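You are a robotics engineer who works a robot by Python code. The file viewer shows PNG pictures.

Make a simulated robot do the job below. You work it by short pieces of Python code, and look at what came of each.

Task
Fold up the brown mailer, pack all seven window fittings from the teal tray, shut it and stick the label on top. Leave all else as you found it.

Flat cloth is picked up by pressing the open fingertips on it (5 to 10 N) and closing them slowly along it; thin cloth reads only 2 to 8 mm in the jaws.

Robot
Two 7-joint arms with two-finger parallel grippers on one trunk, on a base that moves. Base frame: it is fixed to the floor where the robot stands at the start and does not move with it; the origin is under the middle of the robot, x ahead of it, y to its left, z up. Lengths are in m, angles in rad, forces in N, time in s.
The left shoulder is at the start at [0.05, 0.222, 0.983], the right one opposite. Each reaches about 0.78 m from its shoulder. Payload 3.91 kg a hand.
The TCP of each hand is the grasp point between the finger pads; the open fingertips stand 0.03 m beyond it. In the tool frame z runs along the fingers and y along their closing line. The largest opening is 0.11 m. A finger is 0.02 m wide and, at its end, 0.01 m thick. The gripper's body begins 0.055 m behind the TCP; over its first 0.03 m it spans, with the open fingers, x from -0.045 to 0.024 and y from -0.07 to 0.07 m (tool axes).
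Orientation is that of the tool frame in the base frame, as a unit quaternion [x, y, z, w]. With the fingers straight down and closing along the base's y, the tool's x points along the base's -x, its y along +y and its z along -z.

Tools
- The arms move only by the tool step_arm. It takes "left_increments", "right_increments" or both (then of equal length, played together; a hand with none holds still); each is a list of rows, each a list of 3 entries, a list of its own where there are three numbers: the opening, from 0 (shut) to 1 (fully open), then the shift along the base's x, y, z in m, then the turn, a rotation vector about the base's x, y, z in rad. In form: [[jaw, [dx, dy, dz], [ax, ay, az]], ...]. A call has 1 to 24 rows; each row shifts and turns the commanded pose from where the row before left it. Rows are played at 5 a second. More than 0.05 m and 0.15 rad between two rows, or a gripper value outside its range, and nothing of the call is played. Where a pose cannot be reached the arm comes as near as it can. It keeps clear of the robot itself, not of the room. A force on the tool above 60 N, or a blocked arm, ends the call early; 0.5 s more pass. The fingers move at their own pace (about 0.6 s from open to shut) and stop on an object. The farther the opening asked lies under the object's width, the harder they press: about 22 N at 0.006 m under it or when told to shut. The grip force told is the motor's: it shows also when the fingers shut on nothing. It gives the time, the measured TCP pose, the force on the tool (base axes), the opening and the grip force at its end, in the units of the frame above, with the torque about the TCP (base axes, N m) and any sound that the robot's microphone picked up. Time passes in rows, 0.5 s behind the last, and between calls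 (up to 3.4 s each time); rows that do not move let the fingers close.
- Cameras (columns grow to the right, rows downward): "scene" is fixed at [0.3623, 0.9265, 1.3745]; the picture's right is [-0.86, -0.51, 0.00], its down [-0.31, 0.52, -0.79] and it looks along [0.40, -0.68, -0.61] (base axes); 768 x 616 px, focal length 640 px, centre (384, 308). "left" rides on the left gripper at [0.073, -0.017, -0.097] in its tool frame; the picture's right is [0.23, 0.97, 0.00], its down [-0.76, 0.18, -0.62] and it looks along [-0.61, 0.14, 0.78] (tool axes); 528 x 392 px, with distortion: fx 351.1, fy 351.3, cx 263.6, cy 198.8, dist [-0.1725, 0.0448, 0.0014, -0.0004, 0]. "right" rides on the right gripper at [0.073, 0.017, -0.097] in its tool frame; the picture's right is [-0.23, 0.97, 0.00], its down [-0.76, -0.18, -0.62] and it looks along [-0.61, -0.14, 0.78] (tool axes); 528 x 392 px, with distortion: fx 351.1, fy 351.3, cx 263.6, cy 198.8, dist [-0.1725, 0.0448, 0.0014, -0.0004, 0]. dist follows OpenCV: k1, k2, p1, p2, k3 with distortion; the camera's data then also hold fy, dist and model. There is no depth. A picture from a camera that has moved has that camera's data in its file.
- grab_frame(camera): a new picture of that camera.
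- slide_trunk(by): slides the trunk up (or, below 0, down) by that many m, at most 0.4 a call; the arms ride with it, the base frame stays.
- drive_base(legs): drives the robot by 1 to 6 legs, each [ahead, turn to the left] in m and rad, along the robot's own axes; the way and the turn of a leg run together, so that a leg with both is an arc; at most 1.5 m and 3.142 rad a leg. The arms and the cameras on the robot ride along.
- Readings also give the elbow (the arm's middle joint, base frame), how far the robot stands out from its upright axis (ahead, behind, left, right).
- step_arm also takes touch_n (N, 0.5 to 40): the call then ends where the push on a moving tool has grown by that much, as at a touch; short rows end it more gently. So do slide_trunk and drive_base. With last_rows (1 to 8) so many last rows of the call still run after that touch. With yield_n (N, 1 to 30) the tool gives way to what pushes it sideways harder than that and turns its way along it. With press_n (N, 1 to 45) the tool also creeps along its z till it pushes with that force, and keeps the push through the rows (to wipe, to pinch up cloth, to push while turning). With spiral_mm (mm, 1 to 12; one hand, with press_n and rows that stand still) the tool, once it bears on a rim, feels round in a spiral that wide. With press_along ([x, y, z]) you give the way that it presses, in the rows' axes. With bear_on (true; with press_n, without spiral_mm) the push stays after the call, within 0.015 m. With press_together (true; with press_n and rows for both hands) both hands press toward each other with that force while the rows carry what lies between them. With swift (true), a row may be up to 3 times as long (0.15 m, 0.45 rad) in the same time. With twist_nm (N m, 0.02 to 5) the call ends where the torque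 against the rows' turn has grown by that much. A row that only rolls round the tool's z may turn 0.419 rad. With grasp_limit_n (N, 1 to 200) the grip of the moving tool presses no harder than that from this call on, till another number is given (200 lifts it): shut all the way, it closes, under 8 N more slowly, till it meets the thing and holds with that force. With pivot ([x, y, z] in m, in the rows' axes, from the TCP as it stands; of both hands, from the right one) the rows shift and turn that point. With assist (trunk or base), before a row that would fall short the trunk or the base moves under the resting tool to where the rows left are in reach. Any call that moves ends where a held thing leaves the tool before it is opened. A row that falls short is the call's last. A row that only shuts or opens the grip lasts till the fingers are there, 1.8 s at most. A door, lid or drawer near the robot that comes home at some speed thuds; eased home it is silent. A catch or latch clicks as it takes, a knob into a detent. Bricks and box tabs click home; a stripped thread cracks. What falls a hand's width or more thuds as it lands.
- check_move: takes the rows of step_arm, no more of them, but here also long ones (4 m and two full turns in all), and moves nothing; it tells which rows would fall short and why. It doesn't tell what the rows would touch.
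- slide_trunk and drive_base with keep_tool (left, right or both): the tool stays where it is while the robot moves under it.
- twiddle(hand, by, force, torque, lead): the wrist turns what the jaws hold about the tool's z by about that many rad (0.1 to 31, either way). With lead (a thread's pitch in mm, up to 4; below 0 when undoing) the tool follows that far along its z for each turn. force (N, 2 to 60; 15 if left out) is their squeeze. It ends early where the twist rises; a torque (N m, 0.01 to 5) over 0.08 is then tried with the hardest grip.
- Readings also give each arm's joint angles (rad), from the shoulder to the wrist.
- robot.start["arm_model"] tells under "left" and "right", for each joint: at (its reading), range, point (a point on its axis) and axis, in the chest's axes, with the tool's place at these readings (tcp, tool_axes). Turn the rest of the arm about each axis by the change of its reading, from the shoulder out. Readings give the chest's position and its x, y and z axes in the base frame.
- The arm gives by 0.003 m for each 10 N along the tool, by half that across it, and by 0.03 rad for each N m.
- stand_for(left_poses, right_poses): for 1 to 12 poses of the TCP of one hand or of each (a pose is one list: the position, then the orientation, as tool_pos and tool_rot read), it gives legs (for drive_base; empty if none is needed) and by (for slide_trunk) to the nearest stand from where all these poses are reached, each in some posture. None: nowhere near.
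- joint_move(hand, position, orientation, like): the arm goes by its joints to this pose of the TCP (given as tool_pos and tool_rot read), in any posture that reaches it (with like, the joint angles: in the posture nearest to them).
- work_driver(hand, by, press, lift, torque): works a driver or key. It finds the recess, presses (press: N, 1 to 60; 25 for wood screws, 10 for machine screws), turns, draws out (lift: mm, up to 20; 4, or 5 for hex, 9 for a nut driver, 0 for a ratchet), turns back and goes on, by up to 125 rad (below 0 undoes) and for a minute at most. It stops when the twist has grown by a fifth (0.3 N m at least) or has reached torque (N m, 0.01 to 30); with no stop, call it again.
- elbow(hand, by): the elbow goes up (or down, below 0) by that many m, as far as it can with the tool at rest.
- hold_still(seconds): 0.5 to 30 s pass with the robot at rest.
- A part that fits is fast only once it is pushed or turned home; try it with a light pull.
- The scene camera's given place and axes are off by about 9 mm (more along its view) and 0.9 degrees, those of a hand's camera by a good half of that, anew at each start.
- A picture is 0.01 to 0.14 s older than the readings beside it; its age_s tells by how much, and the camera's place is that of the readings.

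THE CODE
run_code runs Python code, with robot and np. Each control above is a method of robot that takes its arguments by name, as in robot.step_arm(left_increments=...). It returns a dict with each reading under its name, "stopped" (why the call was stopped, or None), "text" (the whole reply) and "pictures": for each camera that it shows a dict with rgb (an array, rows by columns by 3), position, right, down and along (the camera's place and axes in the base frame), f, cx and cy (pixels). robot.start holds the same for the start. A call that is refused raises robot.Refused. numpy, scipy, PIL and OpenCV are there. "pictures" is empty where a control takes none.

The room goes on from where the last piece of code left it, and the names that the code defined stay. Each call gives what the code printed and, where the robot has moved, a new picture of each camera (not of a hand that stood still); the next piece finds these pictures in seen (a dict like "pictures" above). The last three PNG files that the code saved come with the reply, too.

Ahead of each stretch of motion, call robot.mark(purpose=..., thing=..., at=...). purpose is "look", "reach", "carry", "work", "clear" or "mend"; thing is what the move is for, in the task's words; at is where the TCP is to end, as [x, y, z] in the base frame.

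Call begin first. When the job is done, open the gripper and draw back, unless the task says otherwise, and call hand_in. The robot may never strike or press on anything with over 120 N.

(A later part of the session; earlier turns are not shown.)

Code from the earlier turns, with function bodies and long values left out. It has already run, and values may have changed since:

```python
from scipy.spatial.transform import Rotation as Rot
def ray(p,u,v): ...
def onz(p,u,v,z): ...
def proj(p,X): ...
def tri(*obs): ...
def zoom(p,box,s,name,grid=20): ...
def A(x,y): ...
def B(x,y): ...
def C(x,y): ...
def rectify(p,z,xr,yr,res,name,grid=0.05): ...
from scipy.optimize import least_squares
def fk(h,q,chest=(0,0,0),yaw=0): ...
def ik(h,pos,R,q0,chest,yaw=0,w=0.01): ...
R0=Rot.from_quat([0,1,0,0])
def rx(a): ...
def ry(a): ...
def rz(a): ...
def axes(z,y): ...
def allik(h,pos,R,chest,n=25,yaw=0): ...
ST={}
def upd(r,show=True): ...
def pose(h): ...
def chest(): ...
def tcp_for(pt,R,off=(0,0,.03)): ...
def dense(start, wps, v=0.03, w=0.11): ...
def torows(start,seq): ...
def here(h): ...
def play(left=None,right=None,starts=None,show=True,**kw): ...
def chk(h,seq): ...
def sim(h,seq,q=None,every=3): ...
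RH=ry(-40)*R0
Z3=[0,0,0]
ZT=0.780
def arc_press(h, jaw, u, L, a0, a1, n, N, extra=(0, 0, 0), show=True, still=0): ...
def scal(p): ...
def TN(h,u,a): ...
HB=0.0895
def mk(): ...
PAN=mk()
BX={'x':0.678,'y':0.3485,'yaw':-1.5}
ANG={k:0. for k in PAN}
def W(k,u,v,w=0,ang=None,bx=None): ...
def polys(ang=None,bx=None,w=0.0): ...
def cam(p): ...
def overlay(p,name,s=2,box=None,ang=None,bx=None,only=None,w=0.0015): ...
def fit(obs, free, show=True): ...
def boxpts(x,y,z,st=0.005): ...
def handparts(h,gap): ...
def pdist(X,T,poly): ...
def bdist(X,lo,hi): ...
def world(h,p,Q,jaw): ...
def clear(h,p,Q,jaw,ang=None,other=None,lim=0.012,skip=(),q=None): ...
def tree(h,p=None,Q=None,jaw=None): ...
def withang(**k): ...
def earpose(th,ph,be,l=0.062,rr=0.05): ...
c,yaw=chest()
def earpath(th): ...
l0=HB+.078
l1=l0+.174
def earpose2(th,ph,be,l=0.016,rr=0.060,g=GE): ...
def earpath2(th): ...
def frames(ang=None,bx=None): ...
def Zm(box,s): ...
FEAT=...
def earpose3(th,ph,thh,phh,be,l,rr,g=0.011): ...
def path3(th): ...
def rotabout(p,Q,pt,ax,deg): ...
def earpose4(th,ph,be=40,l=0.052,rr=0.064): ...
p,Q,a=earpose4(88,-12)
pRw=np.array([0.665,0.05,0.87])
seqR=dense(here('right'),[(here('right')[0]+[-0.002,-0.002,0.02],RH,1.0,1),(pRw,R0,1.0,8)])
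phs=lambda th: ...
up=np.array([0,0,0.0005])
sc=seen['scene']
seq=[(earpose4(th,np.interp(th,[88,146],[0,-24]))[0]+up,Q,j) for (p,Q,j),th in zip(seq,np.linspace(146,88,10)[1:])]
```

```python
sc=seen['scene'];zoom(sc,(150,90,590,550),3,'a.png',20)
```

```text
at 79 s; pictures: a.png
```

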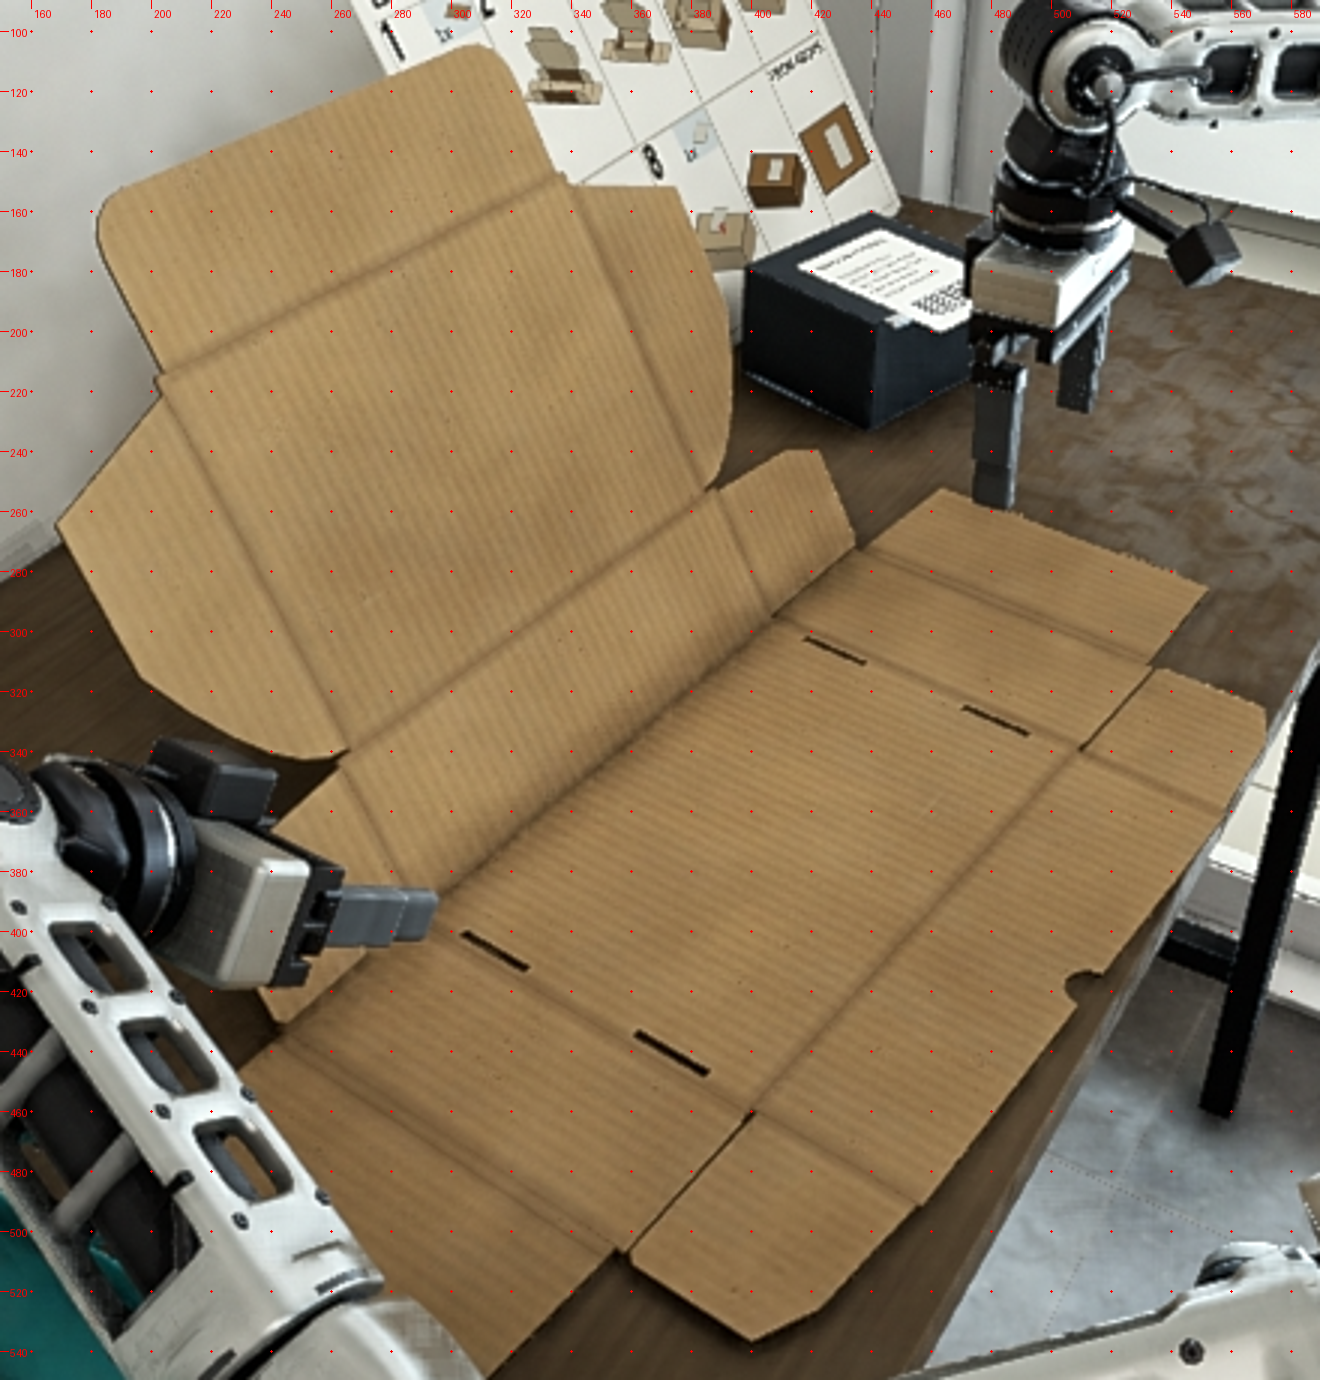

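```python
z=Zm((150,90),3);ANG.update(back=64,lid=0,earBL=0)
obs=[(sc,'base',FEAT[k],z(*v)) for k,v in {'slotBL1':(462,933),'slotBL2':(528,969),'slotFL1':(636,1033),'slotFL2':(709,1073),'base FL':(753,1112),'slotBR1':(805,638),'slotBR2':(866,663),'slotFR1':(962,707),'slotFR2':(1029,734),'base FR':(1080,749)}.items()]
obs+=[(sc,'front',FEAT['FL top'],z(922,1207)),(sc,'front',FEAT['FR top'],z(1226,811)),(sc,'innerR',FEAT['Rinner F'],z(1208,588)),(sc,'innerR',FEAT['Rinner B'],z(941,488)),
(sc,'dustL',(l0+.144,.195),z(56,525)),(sc,'dustL',(l0+.076,.195),z(140,678)),(sc,'lid',(l1,.126),z(156,378)),(sc,'lid',(l1,-.126),z(565,172)),(sc,'lid',(l0,-.126),z(708,487)),(sc,'lid',(l0,.126),z(350,749)),(sc,'earBL',(HB+.004,.217),z(277,1023)),(sc,'earBR',(HB+.059,-.218),z(819,451))]
fit(obs,['x','y','yaw','back','lid','earBL','earBR','front'])
print(clear('left',*here('left'),lim=0.02))
overlay(seen['left'],'a.png')
```

```text
{'x': np.float64(0.6675), 'y': np.float64(0.3537), 'yaw': np.float64(-6.2294), 'back': np.float64(61.3513), 'lid': np.float64(-0.7481), 'earBL': np.float64(1.6308), 'earBR': np.float64(-1.1247), 'front': np.float64(-0.2247)} res [ 0.3 -0.3  0.2 -0.3 -0.  -0.3 -0.6 -0.2  0.2 -0.4 -0.2 -0.2 -0.  -0.2
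  0.5 -0.2  0.  -0.3  0.3  0.3 -0.1  0.4 -0.2 -0.5 -0.1 -0.  -0.2  0.3
 -0.8 -1.  -0.1 -0.3  0.4 -0.  -0.1 -0.5 -0.4  2.3  1.   0.9 -0.   0.4
  0.1  0.4]
['f+/earBL -1']
at 79 s; pictures: a.png
```

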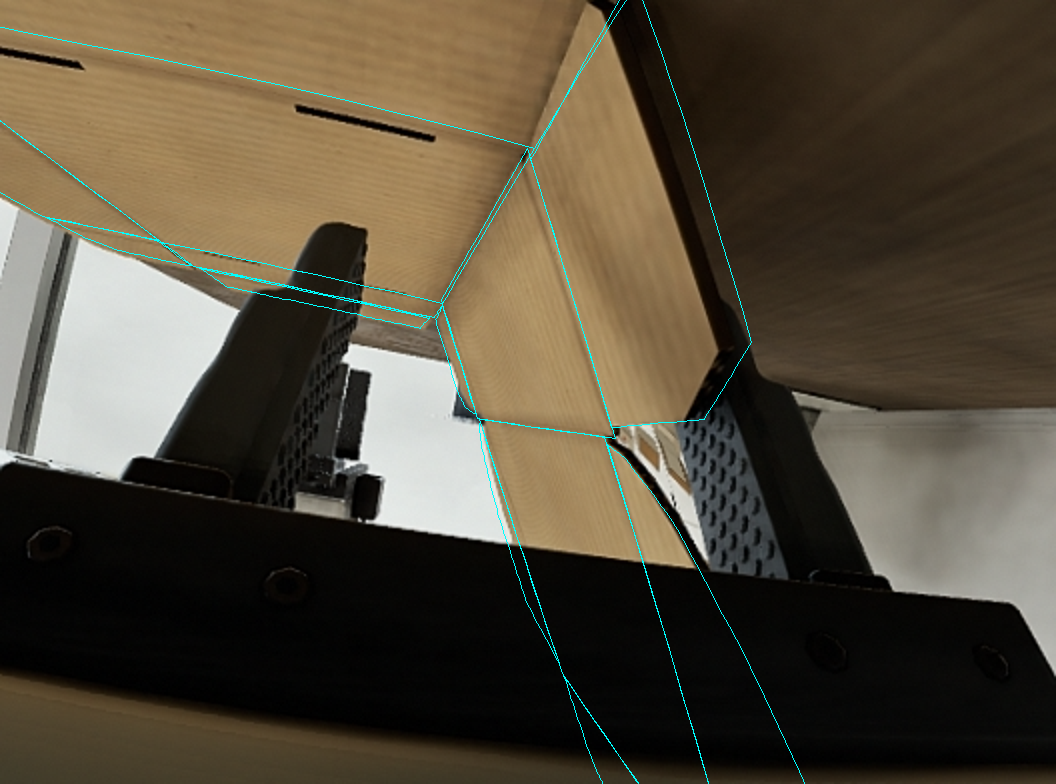

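```python
def Bq(): return rz(BX['yaw'])
def Bp(u,v,z): return W('base',u,v,0)*[1,1,0]+[0,0,ZT+z]
RHo=Bq()*rx(35)*rz(-90)*R0
print(RHo.as_matrix().round(2))
gH=0.06
pHo=tcp_for(Bp(0.04,-0.06,0.003),RHo,(-0.01,0,0.03));print(pHo)
seqR=dense(here('right'),[(pHo+[0,-0.02,0.05],RHo,gH/.11),(pHo+[0,0,0.006],RHo,gH/.11,2)])
qR=sim('right',seqR,every=5);print([clear('right',*s,lim=0.008) for s in seqR])
for a in (withang(back=75),withang(front=130),withang(front=150)): print(clear('right',pHo,RHo,gH/.11,a,q=qR,skip=('base',)))
oth=tree('right',pHo,RHo,gH/.11);q=np.array(ST['left_joint angles'])
for ph,be in [(3,40),(30,45),(60,52),(90,55),(115,50),(135,45),(145,40)]:
    p,Q,a=earpose4(66,ph,be,0.058,0.06);q,e,er=ik('left',p,Q,q,c,yaw)
    print(ph,p.round(3),q.round(2),round(e,3),clear('left',p,Q,0.05,a,oth,skip=('earBL',),q=q))
```

```text
[[ 0.09  0.99  0.06]
 [ 0.81 -0.11  0.57]
 [ 0.57  0.   -0.82]]
[0.6998 0.2807 0.8133]
0 [0.667 0.062 0.857] [ 1.9   1.04 -1.78  1.79 -1.33  1.62 -2.32] 0.0 0.0 elb [ 0.45 -0.12  1.03]
5 [0.677 0.124 0.859] [ 1.86  0.92 -1.76  1.7  -1.15  1.52 -1.82] 0.0 0.0 elb [ 0.48 -0.1   1.03]
10 [0.688 0.186 0.861] [ 1.83  0.85 -1.76  1.7  -1.03  1.32 -1.31] 0.0 0.0 elb [ 0.49 -0.09  1.03]
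15 [0.698 0.248 0.863] [ 1.84  0.79 -1.8   1.76 -1.03  1.03 -0.75] 0.0 0.0 elb [ 0.51 -0.08  1.04]
18 [0.7   0.281 0.819] [ 1.77  0.72 -1.86  1.78 -1.12  0.85 -0.59] 0.0 0.0 elb [ 0.52 -0.06  1.02]
[[], [], [], [], [], [], [], [], [], [], [], [], [], [], [], [], [], [], ['f+/base 6', 'f-/base 6']]
['f+/back 8', 'f+/table 3', 'f-/table 3', 'body/back -1', 'body/lid 2', 'body/earBR 6', 'body/dustR 4']
['f+/back 8', 'f+/table 3', 'f-/table 3']
['f+/back 8', 'f+/table 3', 'f-/table 3']
3 [0.799 0.533 0.838] [ 1.33  0.38 -0.8   0.52  1.79 -1.94 -1.17] 0.0 []
30 [0.774 0.528 0.848] [ 1.16  0.64 -0.76  1.27  1.67 -1.68 -0.45] 0.0 []
60 [0.753 0.509 0.857] [ 1.2   0.65 -0.85  1.59  1.4  -1.72  0.24] 0.0 []
90 [0.743 0.481 0.86 ] [ 1.29  0.5  -0.97  1.65  1.17 -1.92  0.84] 0.0 []
115 [0.745 0.456 0.858] [ 1.44  0.37 -1.22  1.59  1.08 -1.99  1.32] 0.0 []
135 [0.754 0.438 0.853] [ 1.62  0.21 -1.54  1.39  1.18 -1.99  1.65] 0.0 ['f-/back 10', 'body/lid 8', 'wrist/OTHER 22', 'cam/OTHER 25', 'arm/OTHER 27']
145 [0.76  0.431 0.85 ] [ 1.7   0.08 -1.72  1.25  1.24 -1.99  1.77] 0.0 ['f-/back 4', 'body/back 9', 'body/lid -1', 'wrist/OTHER 1', 'cam/OTHER 11', 'arm/OTHER 4']
at 79 s; pictures: none, as the robot has not moved
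```

```python
pHo=tcp_for(Bp(0.035,-0.06,0.003),RHo,(-0.01,0,0.03))
robot.mark(purpose='reach',thing='hold down the mailer base',at=[float(x) for x in pHo])
seqR=dense(here('right'),[(pHo+[0,-0.02,0.045],RHo,gH/.11),(pHo+[0,0,0.002],RHo,gH/.11,3)],w=0.135)
r=play(right=seqR,show=False)
robot.mark(purpose='work',thing='hold down the mailer base',at=[float(x) for x in pHo])
r=upd(robot.step_arm(right_increments=[[gH/.11,Z3,Z3]]*6,press_n=22,press_along=[0,0,-1],bear_on=True))
phb=lambda ph:np.interp(ph,[3,30,60,90,115,135],[40,45,52,52,48,44])
thb=lambda ph:np.interp(ph,[3,60,135],[74,70,66])
p,Q,a=earpose4(74,3,40,0.058,0.06)
seq=dense(here('left'),[(p,Q,0.05,4)])+[(*earpose4(thb(ph),ph,phb(ph),0.058,0.06)[:2],0.05) for ph in np.linspace(3,136,20)[1:]]
chk('left',seq)
```

```text
stopped: None
  L [0.7769, 0.5294, 0.8465] F [-0.1, -0.6, 0.8] T [0.01, -0.01, -0.01] gap 0.0664 g 0.2 q [ 1.09  0.64 -0.69  1.2   1.82 -1.64 -1.14]
  R [0.6944, 0.2798, 0.8137] F [-3.5, -4.5, 21.7] T [0.07, 0.22, 0.09] gap 0.0597 g 0.1 q [ 1.74  0.73 -1.84  1.79 -1.15  0.85 -0.59]
  > right joints allow a turn about the tool's z of: [4.189, -2.443]
left 23 every row is in reach
at 85 s; pictures: scene, right
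```

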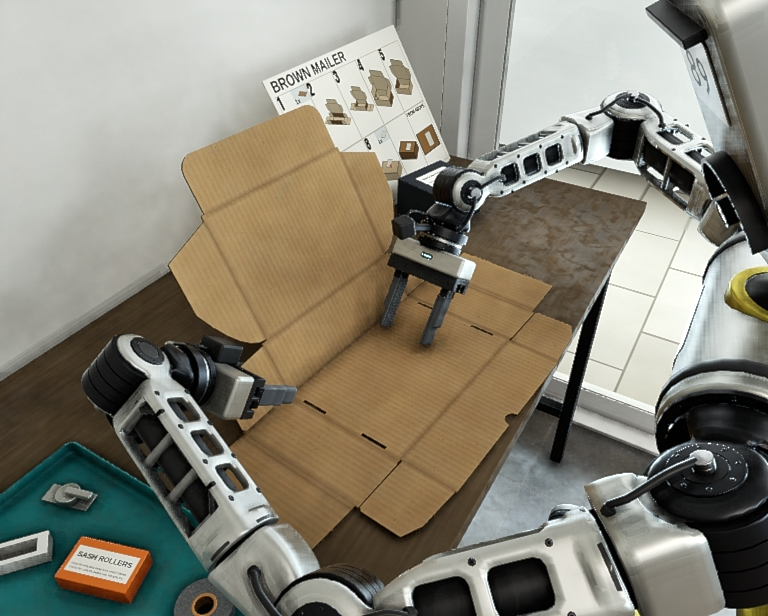

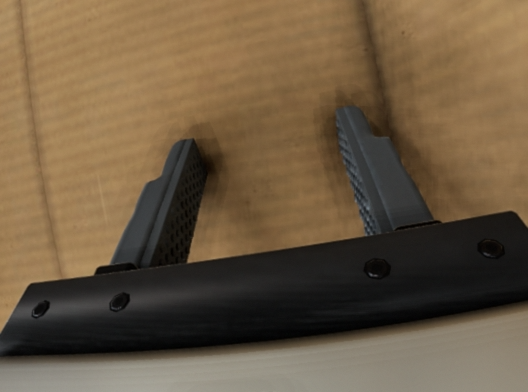

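```python
robot.mark(purpose='work',thing='fold in the back left ear',at=[float(x) for x in seq[-1][0]])
r=play(seq+[seq[-1]]*1)
```

```text
stopped: None
  L [0.7531, 0.4357, 0.8521] F [-1.1, -0.3, 4.0] T [0.08, 0.08, 0.05] gap 0.0063 g 0.5 q [ 1.72  0.19 -1.68  1.39  1.3  -1.9   1.71]
  R [0.6944, 0.2799, 0.8137] F [-2.3, -3.1, 21.9] T [0.11, 0.26, 0.05] gap 0.0597 g 0.2 q [ 1.74  0.73 -1.84  1.79 -1.15  0.85 -0.59]
  > left joints allow a turn about the tool's z of: [4.712, -1.222]
at 90 s; pictures: scene, left
```

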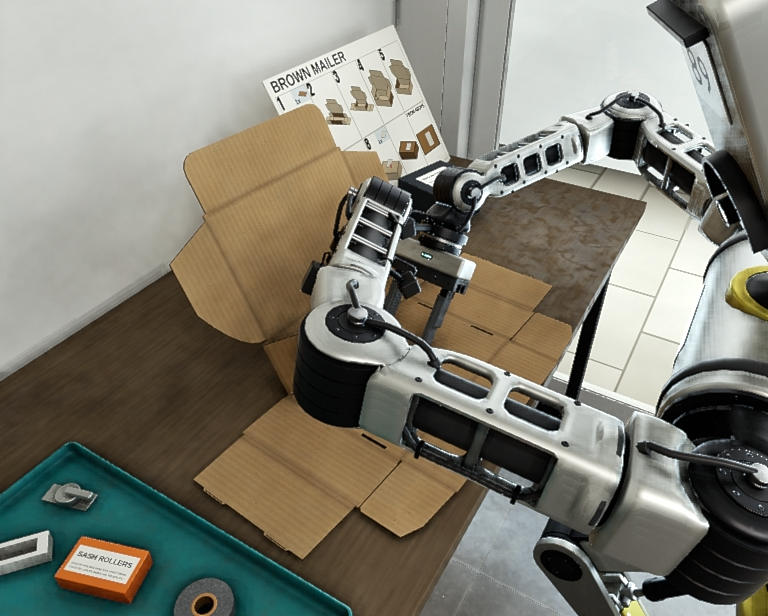

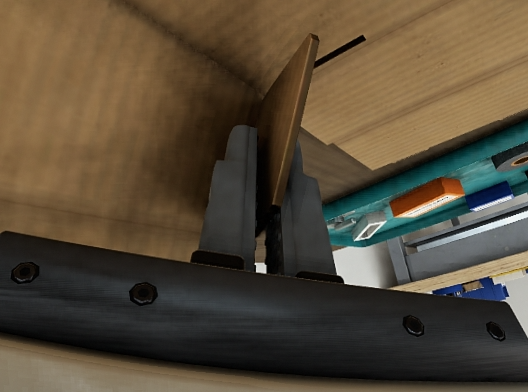

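```python
ANG.update(earBL=75,back=61)
RF=Bq()*ry(-4)*rz(-90)*R0;jF=0.07/.11;padF=(0,-0.035,0.03)
p1,Q1,_=earpose4(66,110,48,0.058+0.02,0.06+0.022);p2,Q2,_=earpose4(66,95,55,0.058+0.04,0.06+0.055)
vF=-0.025
pF=lambda du,z:tcp_for(Bp(-0.1657-du,vF,z),RF,padF)
seq=dense(here('left'),[(p1,Q1,0.1,4),(p2,Q2,0.2,3),(pF(0.008,0.05)+[0,0.02,0],RF,jF),(pF(0.006,0.006),RF,jF,3),(pF(0.004,0.0008),RF,jF,2)],w=0.135)
print([clear('left',*s,other=tree('right'),lim=0.006,skip=('earBL',)) for s in seq]);chk('left',seq);q=sim('left',seq,every=4)
```

```text
[[], [], [], [], [], [], [], [], [], [], [], [], [], [], [], [], [], [], [], [], [], [], ['f-/table 6'], ['f+/front 5', 'f-/front 4', 'f-/table 3'], ['f+/base 3', 'f+/front 3', 'f+/table 6', 'f-/front 3', 'f-/table 0']]
left 25 every row is in reach
0 [0.749 0.44  0.861] [ 1.74  0.26 -1.65  1.48  1.32 -1.86  1.64] 0.0 0.0 elb [0.58 0.62 1.03]
4 [0.733 0.461 0.9  ] [ 1.77  0.5  -1.51  1.66  1.45 -1.74  1.26] 0.0 0.0 elb [0.56 0.69 1.04]
8 [0.697 0.457 0.916] [ 1.76  0.57 -1.42  1.75  1.6  -1.74  0.9 ] 0.0 0.0 elb [0.55 0.71 1.04]
12 [0.634 0.423 0.897] [ 1.73  0.54 -1.4   1.95  1.65 -1.72  0.63] 0.0 0.0 elb [0.55 0.7  1.03]
16 [0.572 0.389 0.877] [ 1.69  0.45 -1.39  2.1   1.68 -1.71  0.37] 0.0 0.0 elb [0.57 0.68 1.02]
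20 [0.525 0.357 0.848] [ 1.65  0.31 -1.43  2.17  1.65 -1.68  0.19] 0.0 0.0 elb [0.58 0.64 1.01]
24 [0.529 0.344 0.813] [ 1.59  0.27 -1.51  2.14  1.55 -1.63  0.2 ] 0.0 0.0 elb [0.58 0.63 0.99]
at 90 s; pictures: scene
```

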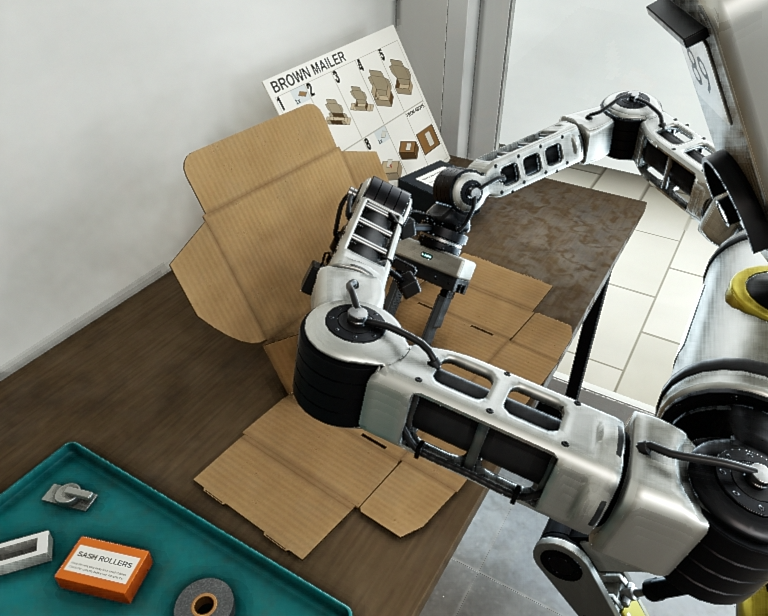

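```python
robot.mark(purpose='reach',thing='brown mailer front wall',at=[float(x) for x in seq[-1][0]])
r=play(seq[:-2])
p,Q=pose('left');print(p+Q.apply(padF))
fr=robot.grab_frame(camera='left')['pictures']['left'];overlay(fr,'a.png')
```

```text
stopped: None
  L [0.5283, 0.3462, 0.8162] F [0.0, -0.1, 0.6] T [-0.02, 0.02, 0.01] gap 0.0707 g 0.1 q [ 1.64  0.27 -1.54  2.15  1.58 -1.59  0.2 ]
  R [0.6945, 0.2799, 0.8137] F [-3.8, -4.3, 22.1] T [0.11, 0.22, 0.07] gap 0.0597 g 0.1 q [ 1.74  0.73 -1.84  1.79 -1.15  0.85 -0.59]
  > left joints allow a turn about the tool's z of: [3.142, -2.793]
[0.4959 0.3496 0.7836]
at 96 s; pictures: scene, left, a.png
```

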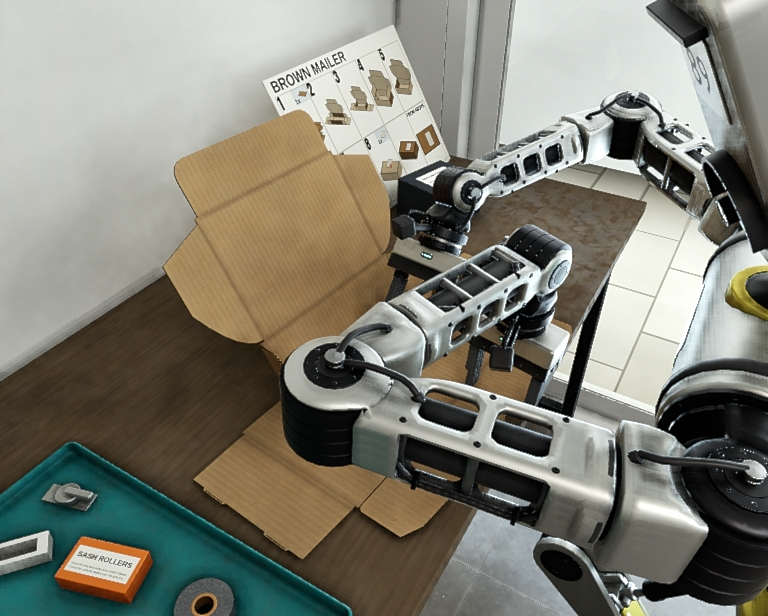

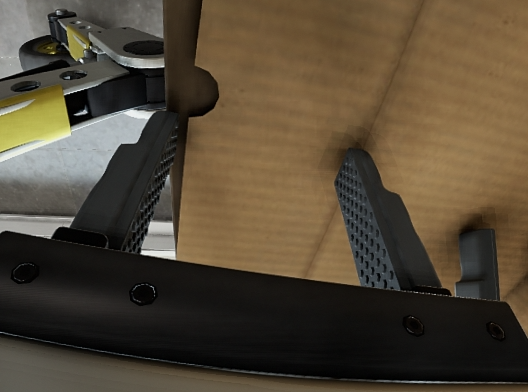

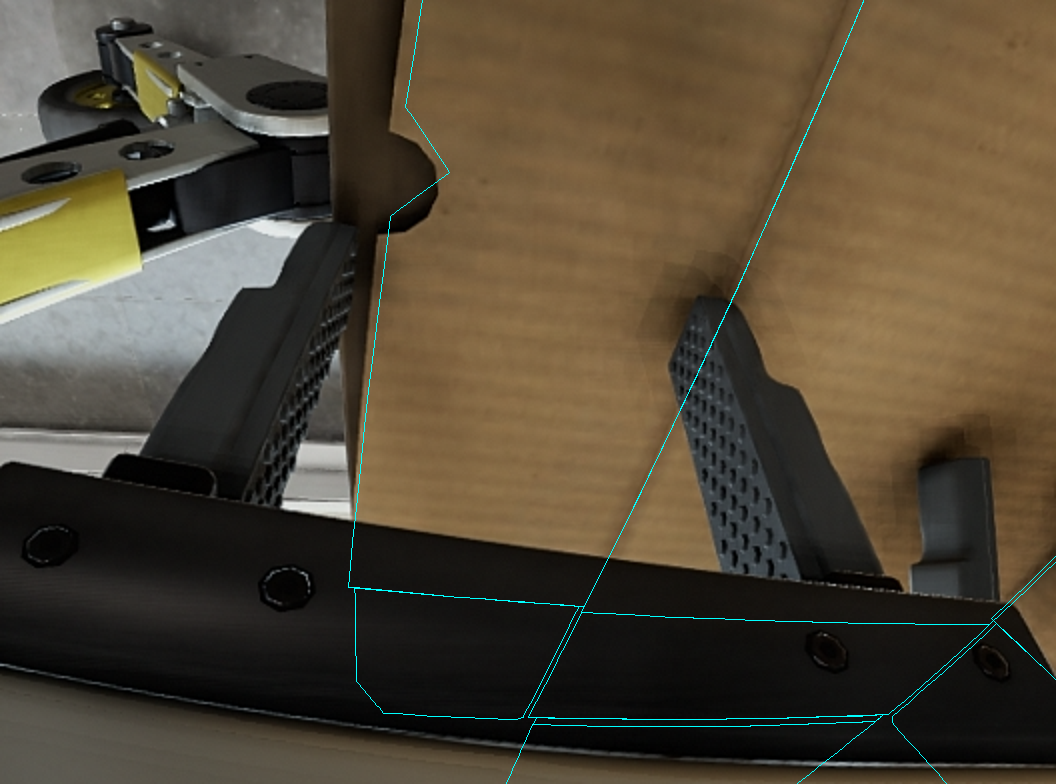

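```python
ANG['back']=57
eu=Bq().apply([1,0,0]);ev=Bq().apply([0,1,0])
fl=lambda v:[float(x) for x in v]
robot.mark(purpose='work',thing='fold up the front wall',at=[0.59,0.34,0.885])
rows=[[jF,fl(0.001*eu-0.001*ev+[0,0,-0.0018]),Z3]]*2+[[jF,fl(0.001*eu),Z3]]+[[jF,Z3,Z3]]*4
r=upd(robot.step_arm(left_increments=rows,press_n=14,press_along=fl(eu)))
p,Q=pose('left');print('pad',p+Q.apply(padF))
if -np.array(ST['left_ft_force'])@eu>11:
    r=arc_press('left',jF,-eu,0.076,0,20,8,14,still=2)
    p,Q=pose('left');print('pad',p+Q.apply(padF),TN('left',-eu,19))
```

```text
stopped: None
  L [0.5461, 0.341, 0.8153] F [-6.6, 0.7, 6.1] T [0.02, 0.46, 0.01] gap 0.0718 g 2.5 q [ 1.63  0.27 -1.54  2.08  1.58 -1.59  0.13]
  R [0.6945, 0.2799, 0.8137] F [-2.7, -3.3, 22.4] T [0.08, 0.25, 0.1] gap 0.0597 g 0.0 q [ 1.74  0.73 -1.84  1.79 -1.15  0.85 -0.59]
  > left joints allow a turn about the tool's z of: [3.142, -2.793]
pad [0.5131 0.3446 0.7833]
at 98 s; pictures: scene, left
```

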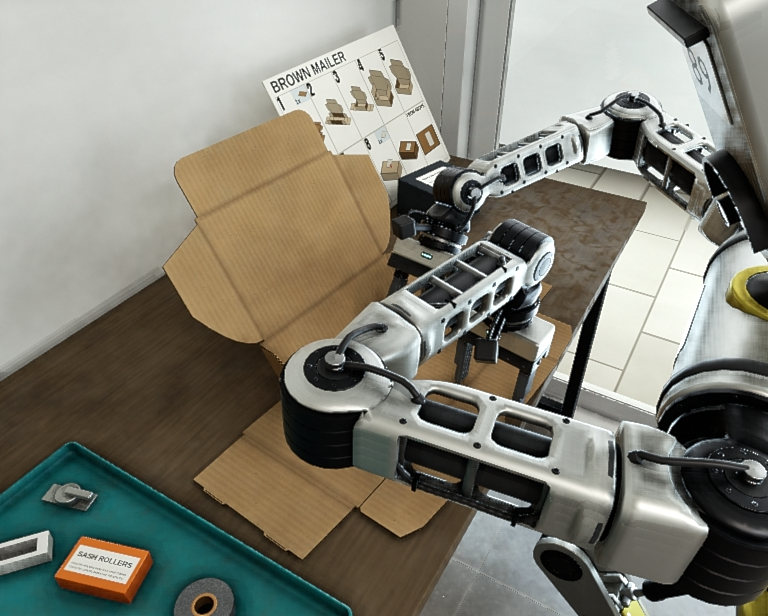

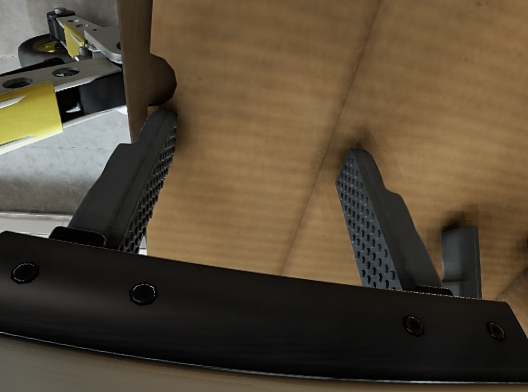

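```python
robot.mark(purpose='mend',thing='brown mailer front wall edge',at=[0.529,0.343,0.813])
r=upd(robot.step_arm(left_increments=[[jF,fl(-0.003*eu+[0,0,0.006]),Z3],[jF,fl(-0.012*eu),Z3],[jF,fl(-0.006*eu),Z3]]),False)
p,Q=pose('left');print('pad',p+Q.apply(padF),ST['left_ft_force'])
r=play(dense(here('left'),[(tcp_for(Bp(-0.1657-0.0055,-0.028,0.0002),RF,padF),RF,jF,2)]))
p,Q=pose('left');print('pad',p+Q.apply(padF))
```

```text
pad [0.4964 0.3483 0.7861] [-0.6, -0.1, -0.1]
stopped: None
  L [0.5261, 0.3387, 0.8128] F [-0.2, 0.2, 0.3] T [-0.01, -0.03, -0.02] gap 0.0704 g 0.0 q [ 1.62  0.25 -1.54  2.13  1.57 -1.59  0.21]
  R [0.6945, 0.2799, 0.8137] F [-3.5, -3.0, 21.3] T [0.12, 0.23, 0.08] gap 0.0597 g 0.0 q [ 1.74  0.73 -1.84  1.79 -1.15  0.85 -0.59]
  > left joints allow a turn about the tool's z of: [3.142, -2.793]
pad [0.4933 0.3422 0.7806]
at 99 s; pictures: scene, left
```

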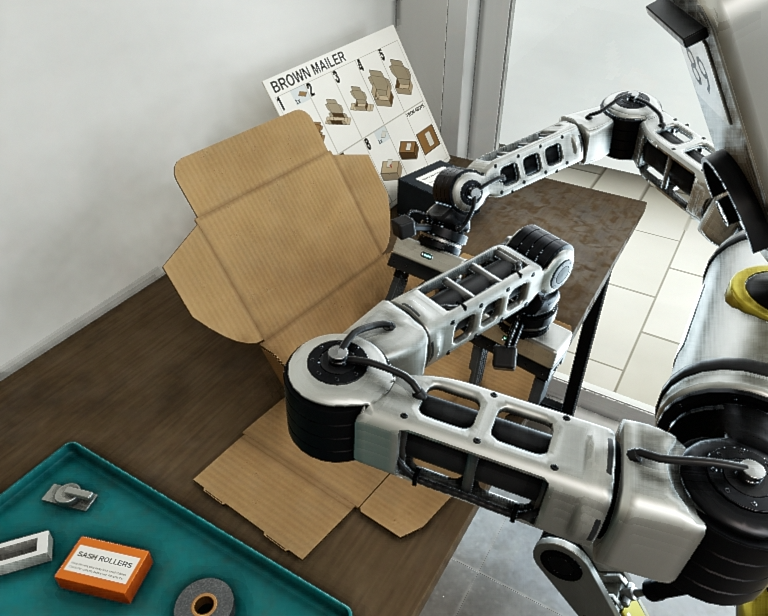

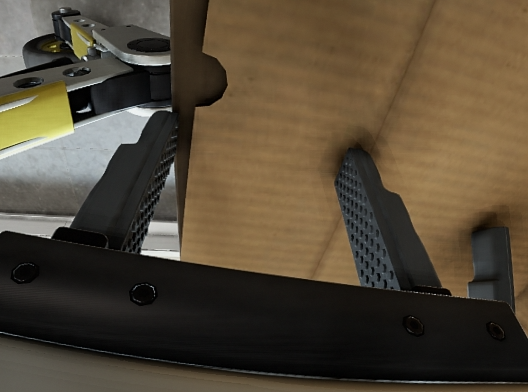

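```python
robot.mark(purpose='work',thing='fold up the front wall',at=[0.59,0.335,0.885])
r=upd(robot.step_arm(left_increments=[[jF,fl(0.004*eu+[0,0,-0.0003]),Z3]]),False)
r=upd(robot.step_arm(left_increments=[[jF,Z3,Z3]]*4,press_n=14,press_along=fl(eu)))
p,Q=pose('left');print('pad',p+Q.apply(padF))
if -np.array(ST['left_ft_force'])@eu>11 and (p+Q.apply(padF))[0]<0.504:
    r=arc_press('left',jF,-eu,0.076,0,20,8,14,still=2)
    p,Q=pose('left');print('pad',p+Q.apply(padF),TN('left',-eu,19))
```

```text
stopped: None
  L [0.5359, 0.3388, 0.8124] F [-10.9, 2.3, 1.5] T [0.1, 0.37, 0.05] gap 0.0727 g 5.5 q [ 1.62  0.25 -1.54  2.09  1.58 -1.59  0.16]
  R [0.6958, 0.2806, 0.8127] F [1.0, -4.0, 20.5] T [0.13, 0.26, 0.08] gap 0.0598 g 0.0 q [ 1.74  0.73 -1.84  1.79 -1.15  0.85 -0.59]
  > left joints allow a turn about the tool's z of: [3.142, -2.793]
pad [0.5028 0.3428 0.7806]
stopped: None
  L [0.57, 0.3341, 0.8347] F [-0.1, -0.5, -0.7] T [0.0, -0.04, -0.02] gap 0.0704 g 0.0 q [ 1.65  0.26 -1.5   1.98  1.61 -1.62  0.05]
  R [0.6967, 0.2808, 0.8121] F [2.4, -3.8, 21.3] T [0.13, 0.23, 0.09] gap 0.0595 g 0.1 q [ 1.74  0.73 -1.84  1.78 -1.15  0.84 -0.59]
  > left joints allow a turn about the tool's z of: [2.967, -2.967]
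pad [0.5373 0.3377 0.8024] N -0.2 T 0.7
at 103 s; pictures: scene, left
```

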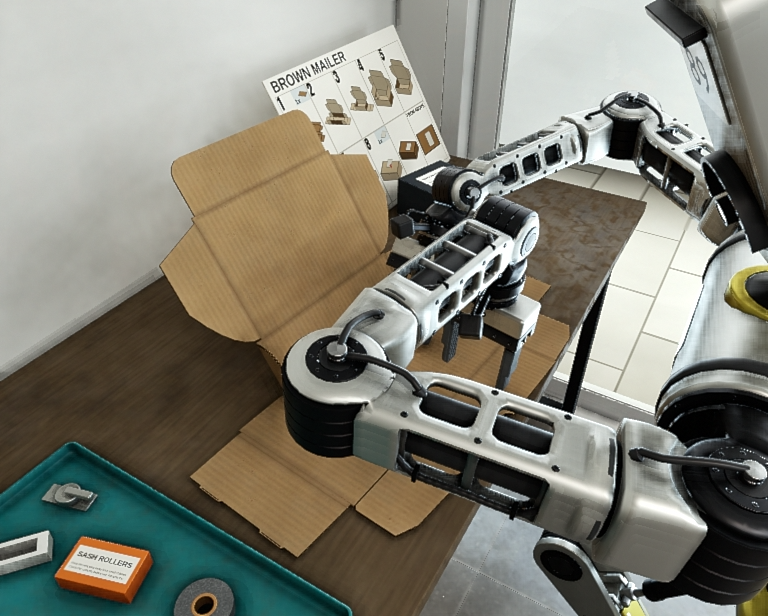

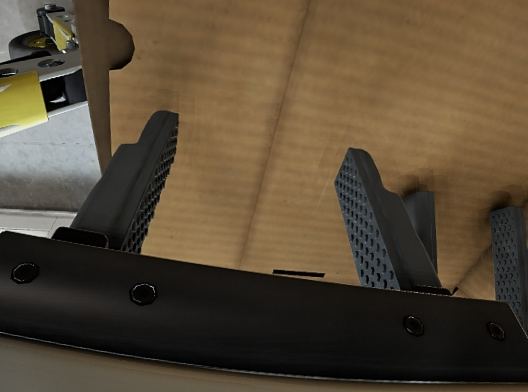

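```python
sc=seen['scene']
from scipy.ndimage import map_coordinates
def refine(p,edges,free,rng_=6,it=4,show=True):
    # edges: (panel,(u0,v0),(u1,v1)); snap to the strongest bright/dark step along the normal
    im=p['rgb'].astype(float);g=im[...,0]-0.6*im[...,2];pc=cam(p)
    for _ in range(it):
        T=frames();obs=[]
        for k,a,b in edges:
            for t in np.linspace(.1,.9,9):
                uv=np.array(a)+t*(np.array(b)-np.array(a));X=(T[k]@np.r_[uv,.0015,1])[:3];X2=(T[k]@np.r_[uv+1e-3*(np.array(b)-np.array(a)),.0015,1])[:3]
                q=proj(pc,X)[0];d=proj(pc,X2)[0]-q;n=np.array([d[1],-d[0]])/np.linalg.norm(d)
                cq=proj(pc,(T[k]@np.r_[np.mean(PAN[k][3],0),0,1])[:3])[0]
                if (cq-q)@n>0:n=-n
                s=np.arange(-rng_,rng_+.1,.25);P_=q+s[:,None]*n
                if P_.min()<2 or P_[:,0].max()>im.shape[1]-3 or P_[:,1].max()>im.shape[0]-3: continue
                v=map_coordinates(g,P_[:,::-1].T,order=1);dv=v[:-4]-v[4:];i=dv.argmax()
                ins=im[int(round(P_[max(i-6,0),1])),int(round(P_[max(i-6,0),0]))]
                if dv[i]>15 and ins[0]>95 and 1.35<ins[0]/max(ins[2],1)<2.6: obs.append((k,uv,q+s[i+2]*n,n))
        x0=[BX[k] if k in BX else ANG[k] for k in free]
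        def f(x):
            a=dict(ANG);b=dict(BX)
            for k,v in zip(free,x): (b if k in BX else a)[k]=v
            T=frames(a,b);return np.array([(proj(pc,(T[k]@np.r_[uv,.0015,1])[:3])[0]-q)@n for k,uv,q,n in obs])
        s=least_squares(f,x0,loss='cauchy',f_scale=.8,x_scale=[0.001 if k in('x','y') else .3 for k in free])
        for k,v in zip(free,s.x): (BX if k in BX else ANG)[k]=float(v)
    if show: print({k:round(float(v),4) for k,v in zip(free,s.x)},len(obs),'med',np.median(np.abs(s.fun)).round(2))
def E(k,*idx): P_=PAN[k][3];return [(k,P_[i],P_[(i+1)%len(P_)]) for i in idx]
EFLAT=E('innerL',0,5,10)+E('innerR',0,5,10)+E('earFL',2,3,4)+E('earFR',2,3,4)+E('front',1,4)
BX['x']+=0.004
refine(sc,EFLAT,['x','y','yaw']);refine(sc,E('dustL',3,4,5)+E('tuck',0,3,6)+E('dustR',4,5),['back'],rng_=8)
overlay(sc,'b.png',3,(150,90,590,570))
L_=seen['left'];print('table edge',onz(L_,79,0,ZT),onz(L_,95,140,ZT),'front edge',onz(L_,108,10,.783),onz(L_,110,150,.783))
```

```text
{'x': 0.6711, 'y': 0.3542, 'yaw': -6.4701} 94 med 0.26
{'back': 57.18} 44 med 0.25
table edge [0.4937 0.3845 0.78  ] [0.4917 0.3205 0.78  ] front edge [0.506  0.3815 0.783 ] [0.4996 0.317  0.783 ]
at 103 s; pictures: b.png
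```

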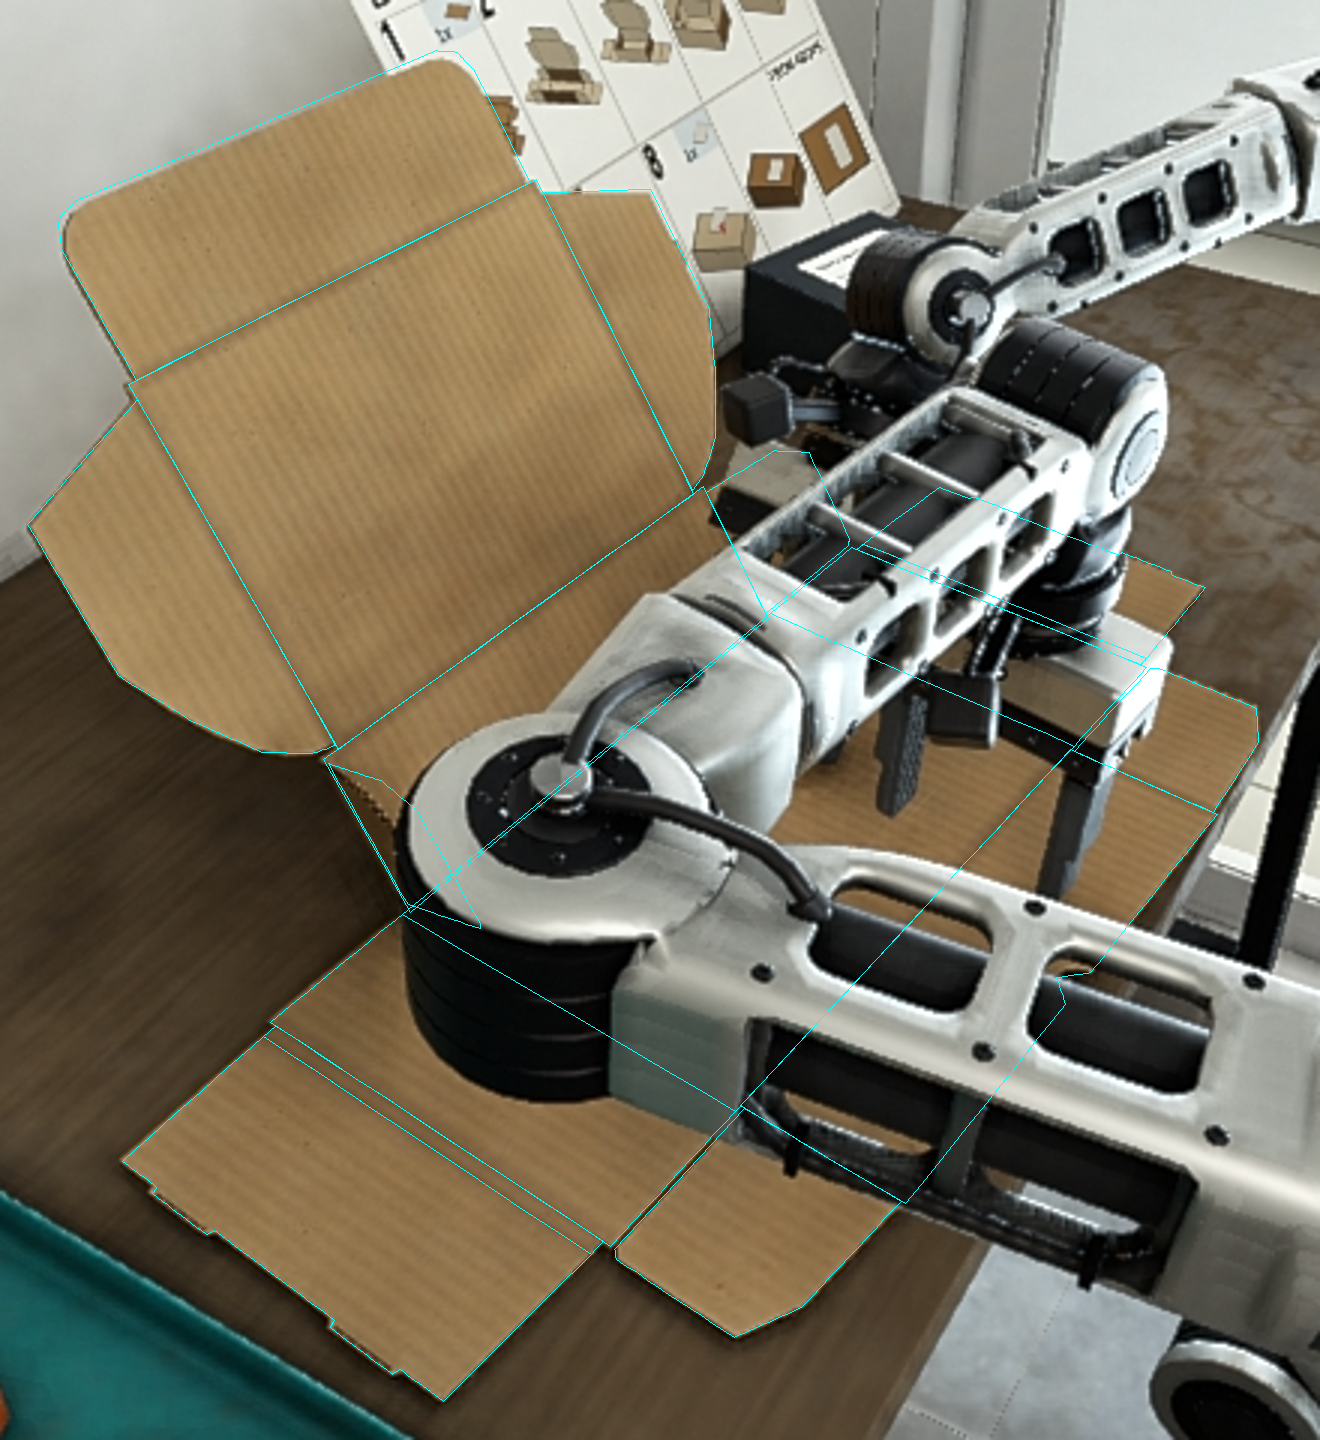

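```python
def drag(h,jaw,target,n,N):
    T0=frames()['base'];b=dict(BX);b.update(target);p,Q=pose(h);seq=[]
    for t in np.linspace(0,1,n+1)[1:]:
        bb={k:BX[k]+(b[k]-BX[k])*t for k in BX};M=frames(None,bb)['base']@np.linalg.inv(T0)
        seq.append((M[:3,:3]@p+M[:3,3],Rot.from_matrix(M[:3,:3])*Q,jaw))
    rows=torows((p,Q),seq);BX.update(target)
    return upd(robot.step_arm(**{h+'_increments':rows},press_n=N,press_along=[0,0,-1],bear_on=True))
robot.mark(purpose='work',thing='slide the mailer to overhang the table edge',at=[0.675,0.273,0.813])
r=drag('right',gH/.11,dict(x=0.643,y=0.342,yaw=-0.5),8,14)
sc=robot.grab_frame(camera='scene')['pictures']['scene']
refine(sc,EFLAT,['x','y','yaw'],rng_=12);refine(sc,EFLAT,['x','y','yaw'])
overlay(sc,'b.png',2,(150,90,620,600))
```

```text
stopped: None
  L [0.5702, 0.3345, 0.8345] F [-0.2, 0.1, 0.0] T [-0.01, -0.02, -0.05] gap 0.0704 g 0.1 q [ 1.65  0.26 -1.5   1.98  1.61 -1.62  0.05]
  R [0.6761, 0.2732, 0.813] F [4.8, 2.7, 14.3] T [0.22, 0.16, -0.09] gap 0.0589 g 0.0 q [ 1.72  0.78 -1.82  1.84 -1.12  0.89 -0.69]
  > right joints allow a turn about the tool's z of: [4.363, -2.269]
{'x': 0.6532, 'y': 0.3483, 'yaw': -5.8812} 92 med 0.47
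{'x': 0.6532, 'y': 0.3483, 'yaw': -5.8796} 91 med 0.47
at 105 s; pictures: scene, right, b.png
```

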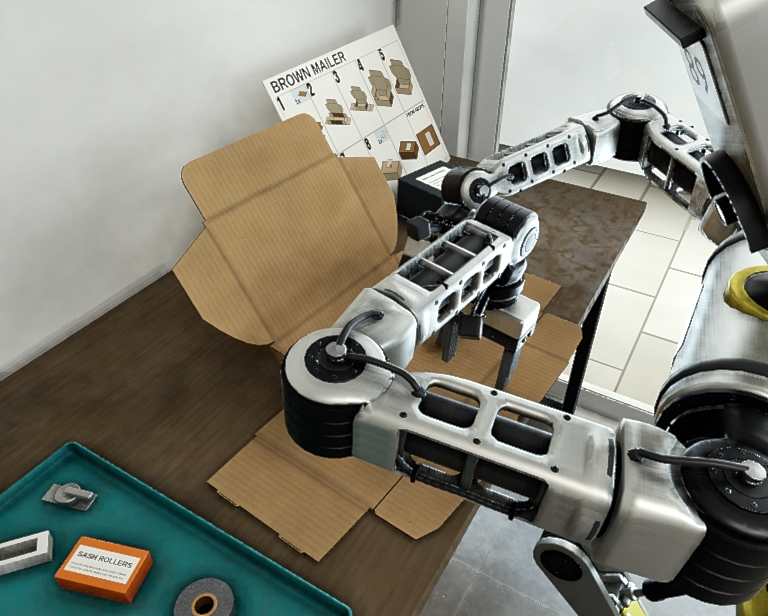

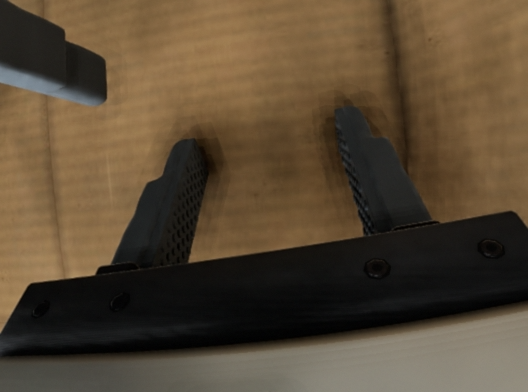

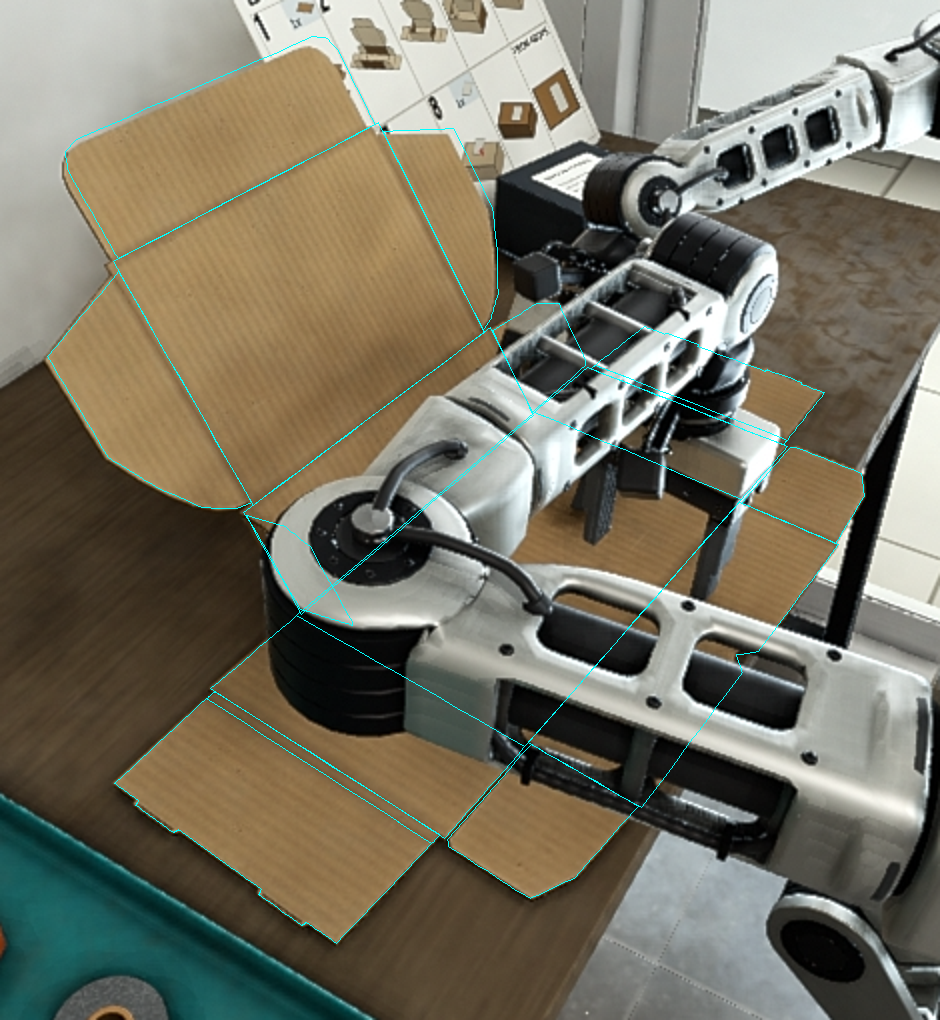

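```python
ANG.update(earBL=60)
vF=-0.045
def frontpose(th,d,tau,g,v=vF,bias=0.0007):
    a=withang(front=th);Q=Bq()*ry(-tau)*rz(-90)*R0
    if th<=90-tau:
        X=W('front',-HB-.076+bias,v,-.0015,a);return tcp_for(X,Q,(0,-g/2,0.03-d)),Q,g/.11,a
    X=W('front',-HB-.076+d,v,-.0015,a);return tcp_for(X,Q,(0,-g/2,0.03)),Q,g/.11,a
def fpath(th): return frontpose(th,np.interp(th,[55,85],[.009,.014]),np.interp(th,[0,60,135],[18,18,10]),np.interp(th,[15,60],[.06,.03]))
oth=tree('right');q=np.array(ST['left_joint angles'])
for th in [0,20,45,70,90,110,125,138]:
    p,Q,j,a=fpath(th);q,e,er=ik('left',p,Q,q,c,yaw)
    print(th,p.round(3),q.round(2),round(e,3),clear('left',p,Q,j,a,oth,skip=('front',),q=q,lim=0.008),clear('right',*here('right'),a,skip=('base',),lim=0.006))
p,Q,j,a=fpath(0)
eu=Bq().apply([1,0,0]);ev=Bq().apply([0,1,0])
seq=dense(here('left'),[(p-0.010*eu+[0,0,0.024],Q,j,4),(p-0.005*eu,Q,j,2),(p,Q,j,1)])
chk('left',seq+[fpath(th)[:3] for th in np.linspace(0,138,16)[1:]])
```

```text
0 [0.507 0.318 0.809] [ 1.65  0.1  -1.6   2.25  1.34 -1.65  0.47] 0.0 ['f-/table 0'] ['f+/table 3', 'f-/table 3']
20 [0.509 0.318 0.835] [ 1.69  0.11 -1.52  2.24  1.42 -1.68  0.45] 0.0 [] ['f+/table 3', 'f-/table 3']
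45 [0.518 0.317 0.86 ] [ 1.73  0.12 -1.46  2.2   1.48 -1.71  0.39] 0.0 [] ['f+/table 3', 'f-/table 3']
70 [0.541 0.315 0.874] [ 1.74  0.15 -1.43  2.11  1.51 -1.71  0.28] 0.0 [] ['f+/table 3', 'f-/table 3']
90 [0.565 0.312 0.876] [ 1.73  0.17 -1.43  2.02  1.53 -1.7   0.18] 0.0 [] ['f+/table 3', 'f-/table 3']
110 [0.587 0.31  0.873] [ 1.71  0.18 -1.44  1.93  1.53 -1.69  0.08] 0.0 [] ['f+/table 3', 'f-/table 3']
125 [0.603 0.308 0.865] [ 1.69  0.18 -1.45  1.86  1.53 -1.67  0.02] 0.0 ['f+/OTHER 22', 'body/OTHER 22'] ['f+/table 3', 'f-/table 3']
138 [0.614 0.307 0.856] [ 1.67  0.17 -1.47  1.82  1.52 -1.66 -0.03] 0.0 ['f+/OTHER 16', 'body/OTHER 11'] ['f+/table 3', 'f-/table 3']
left 22 every row is in reach
at 105 s; pictures: scene
```

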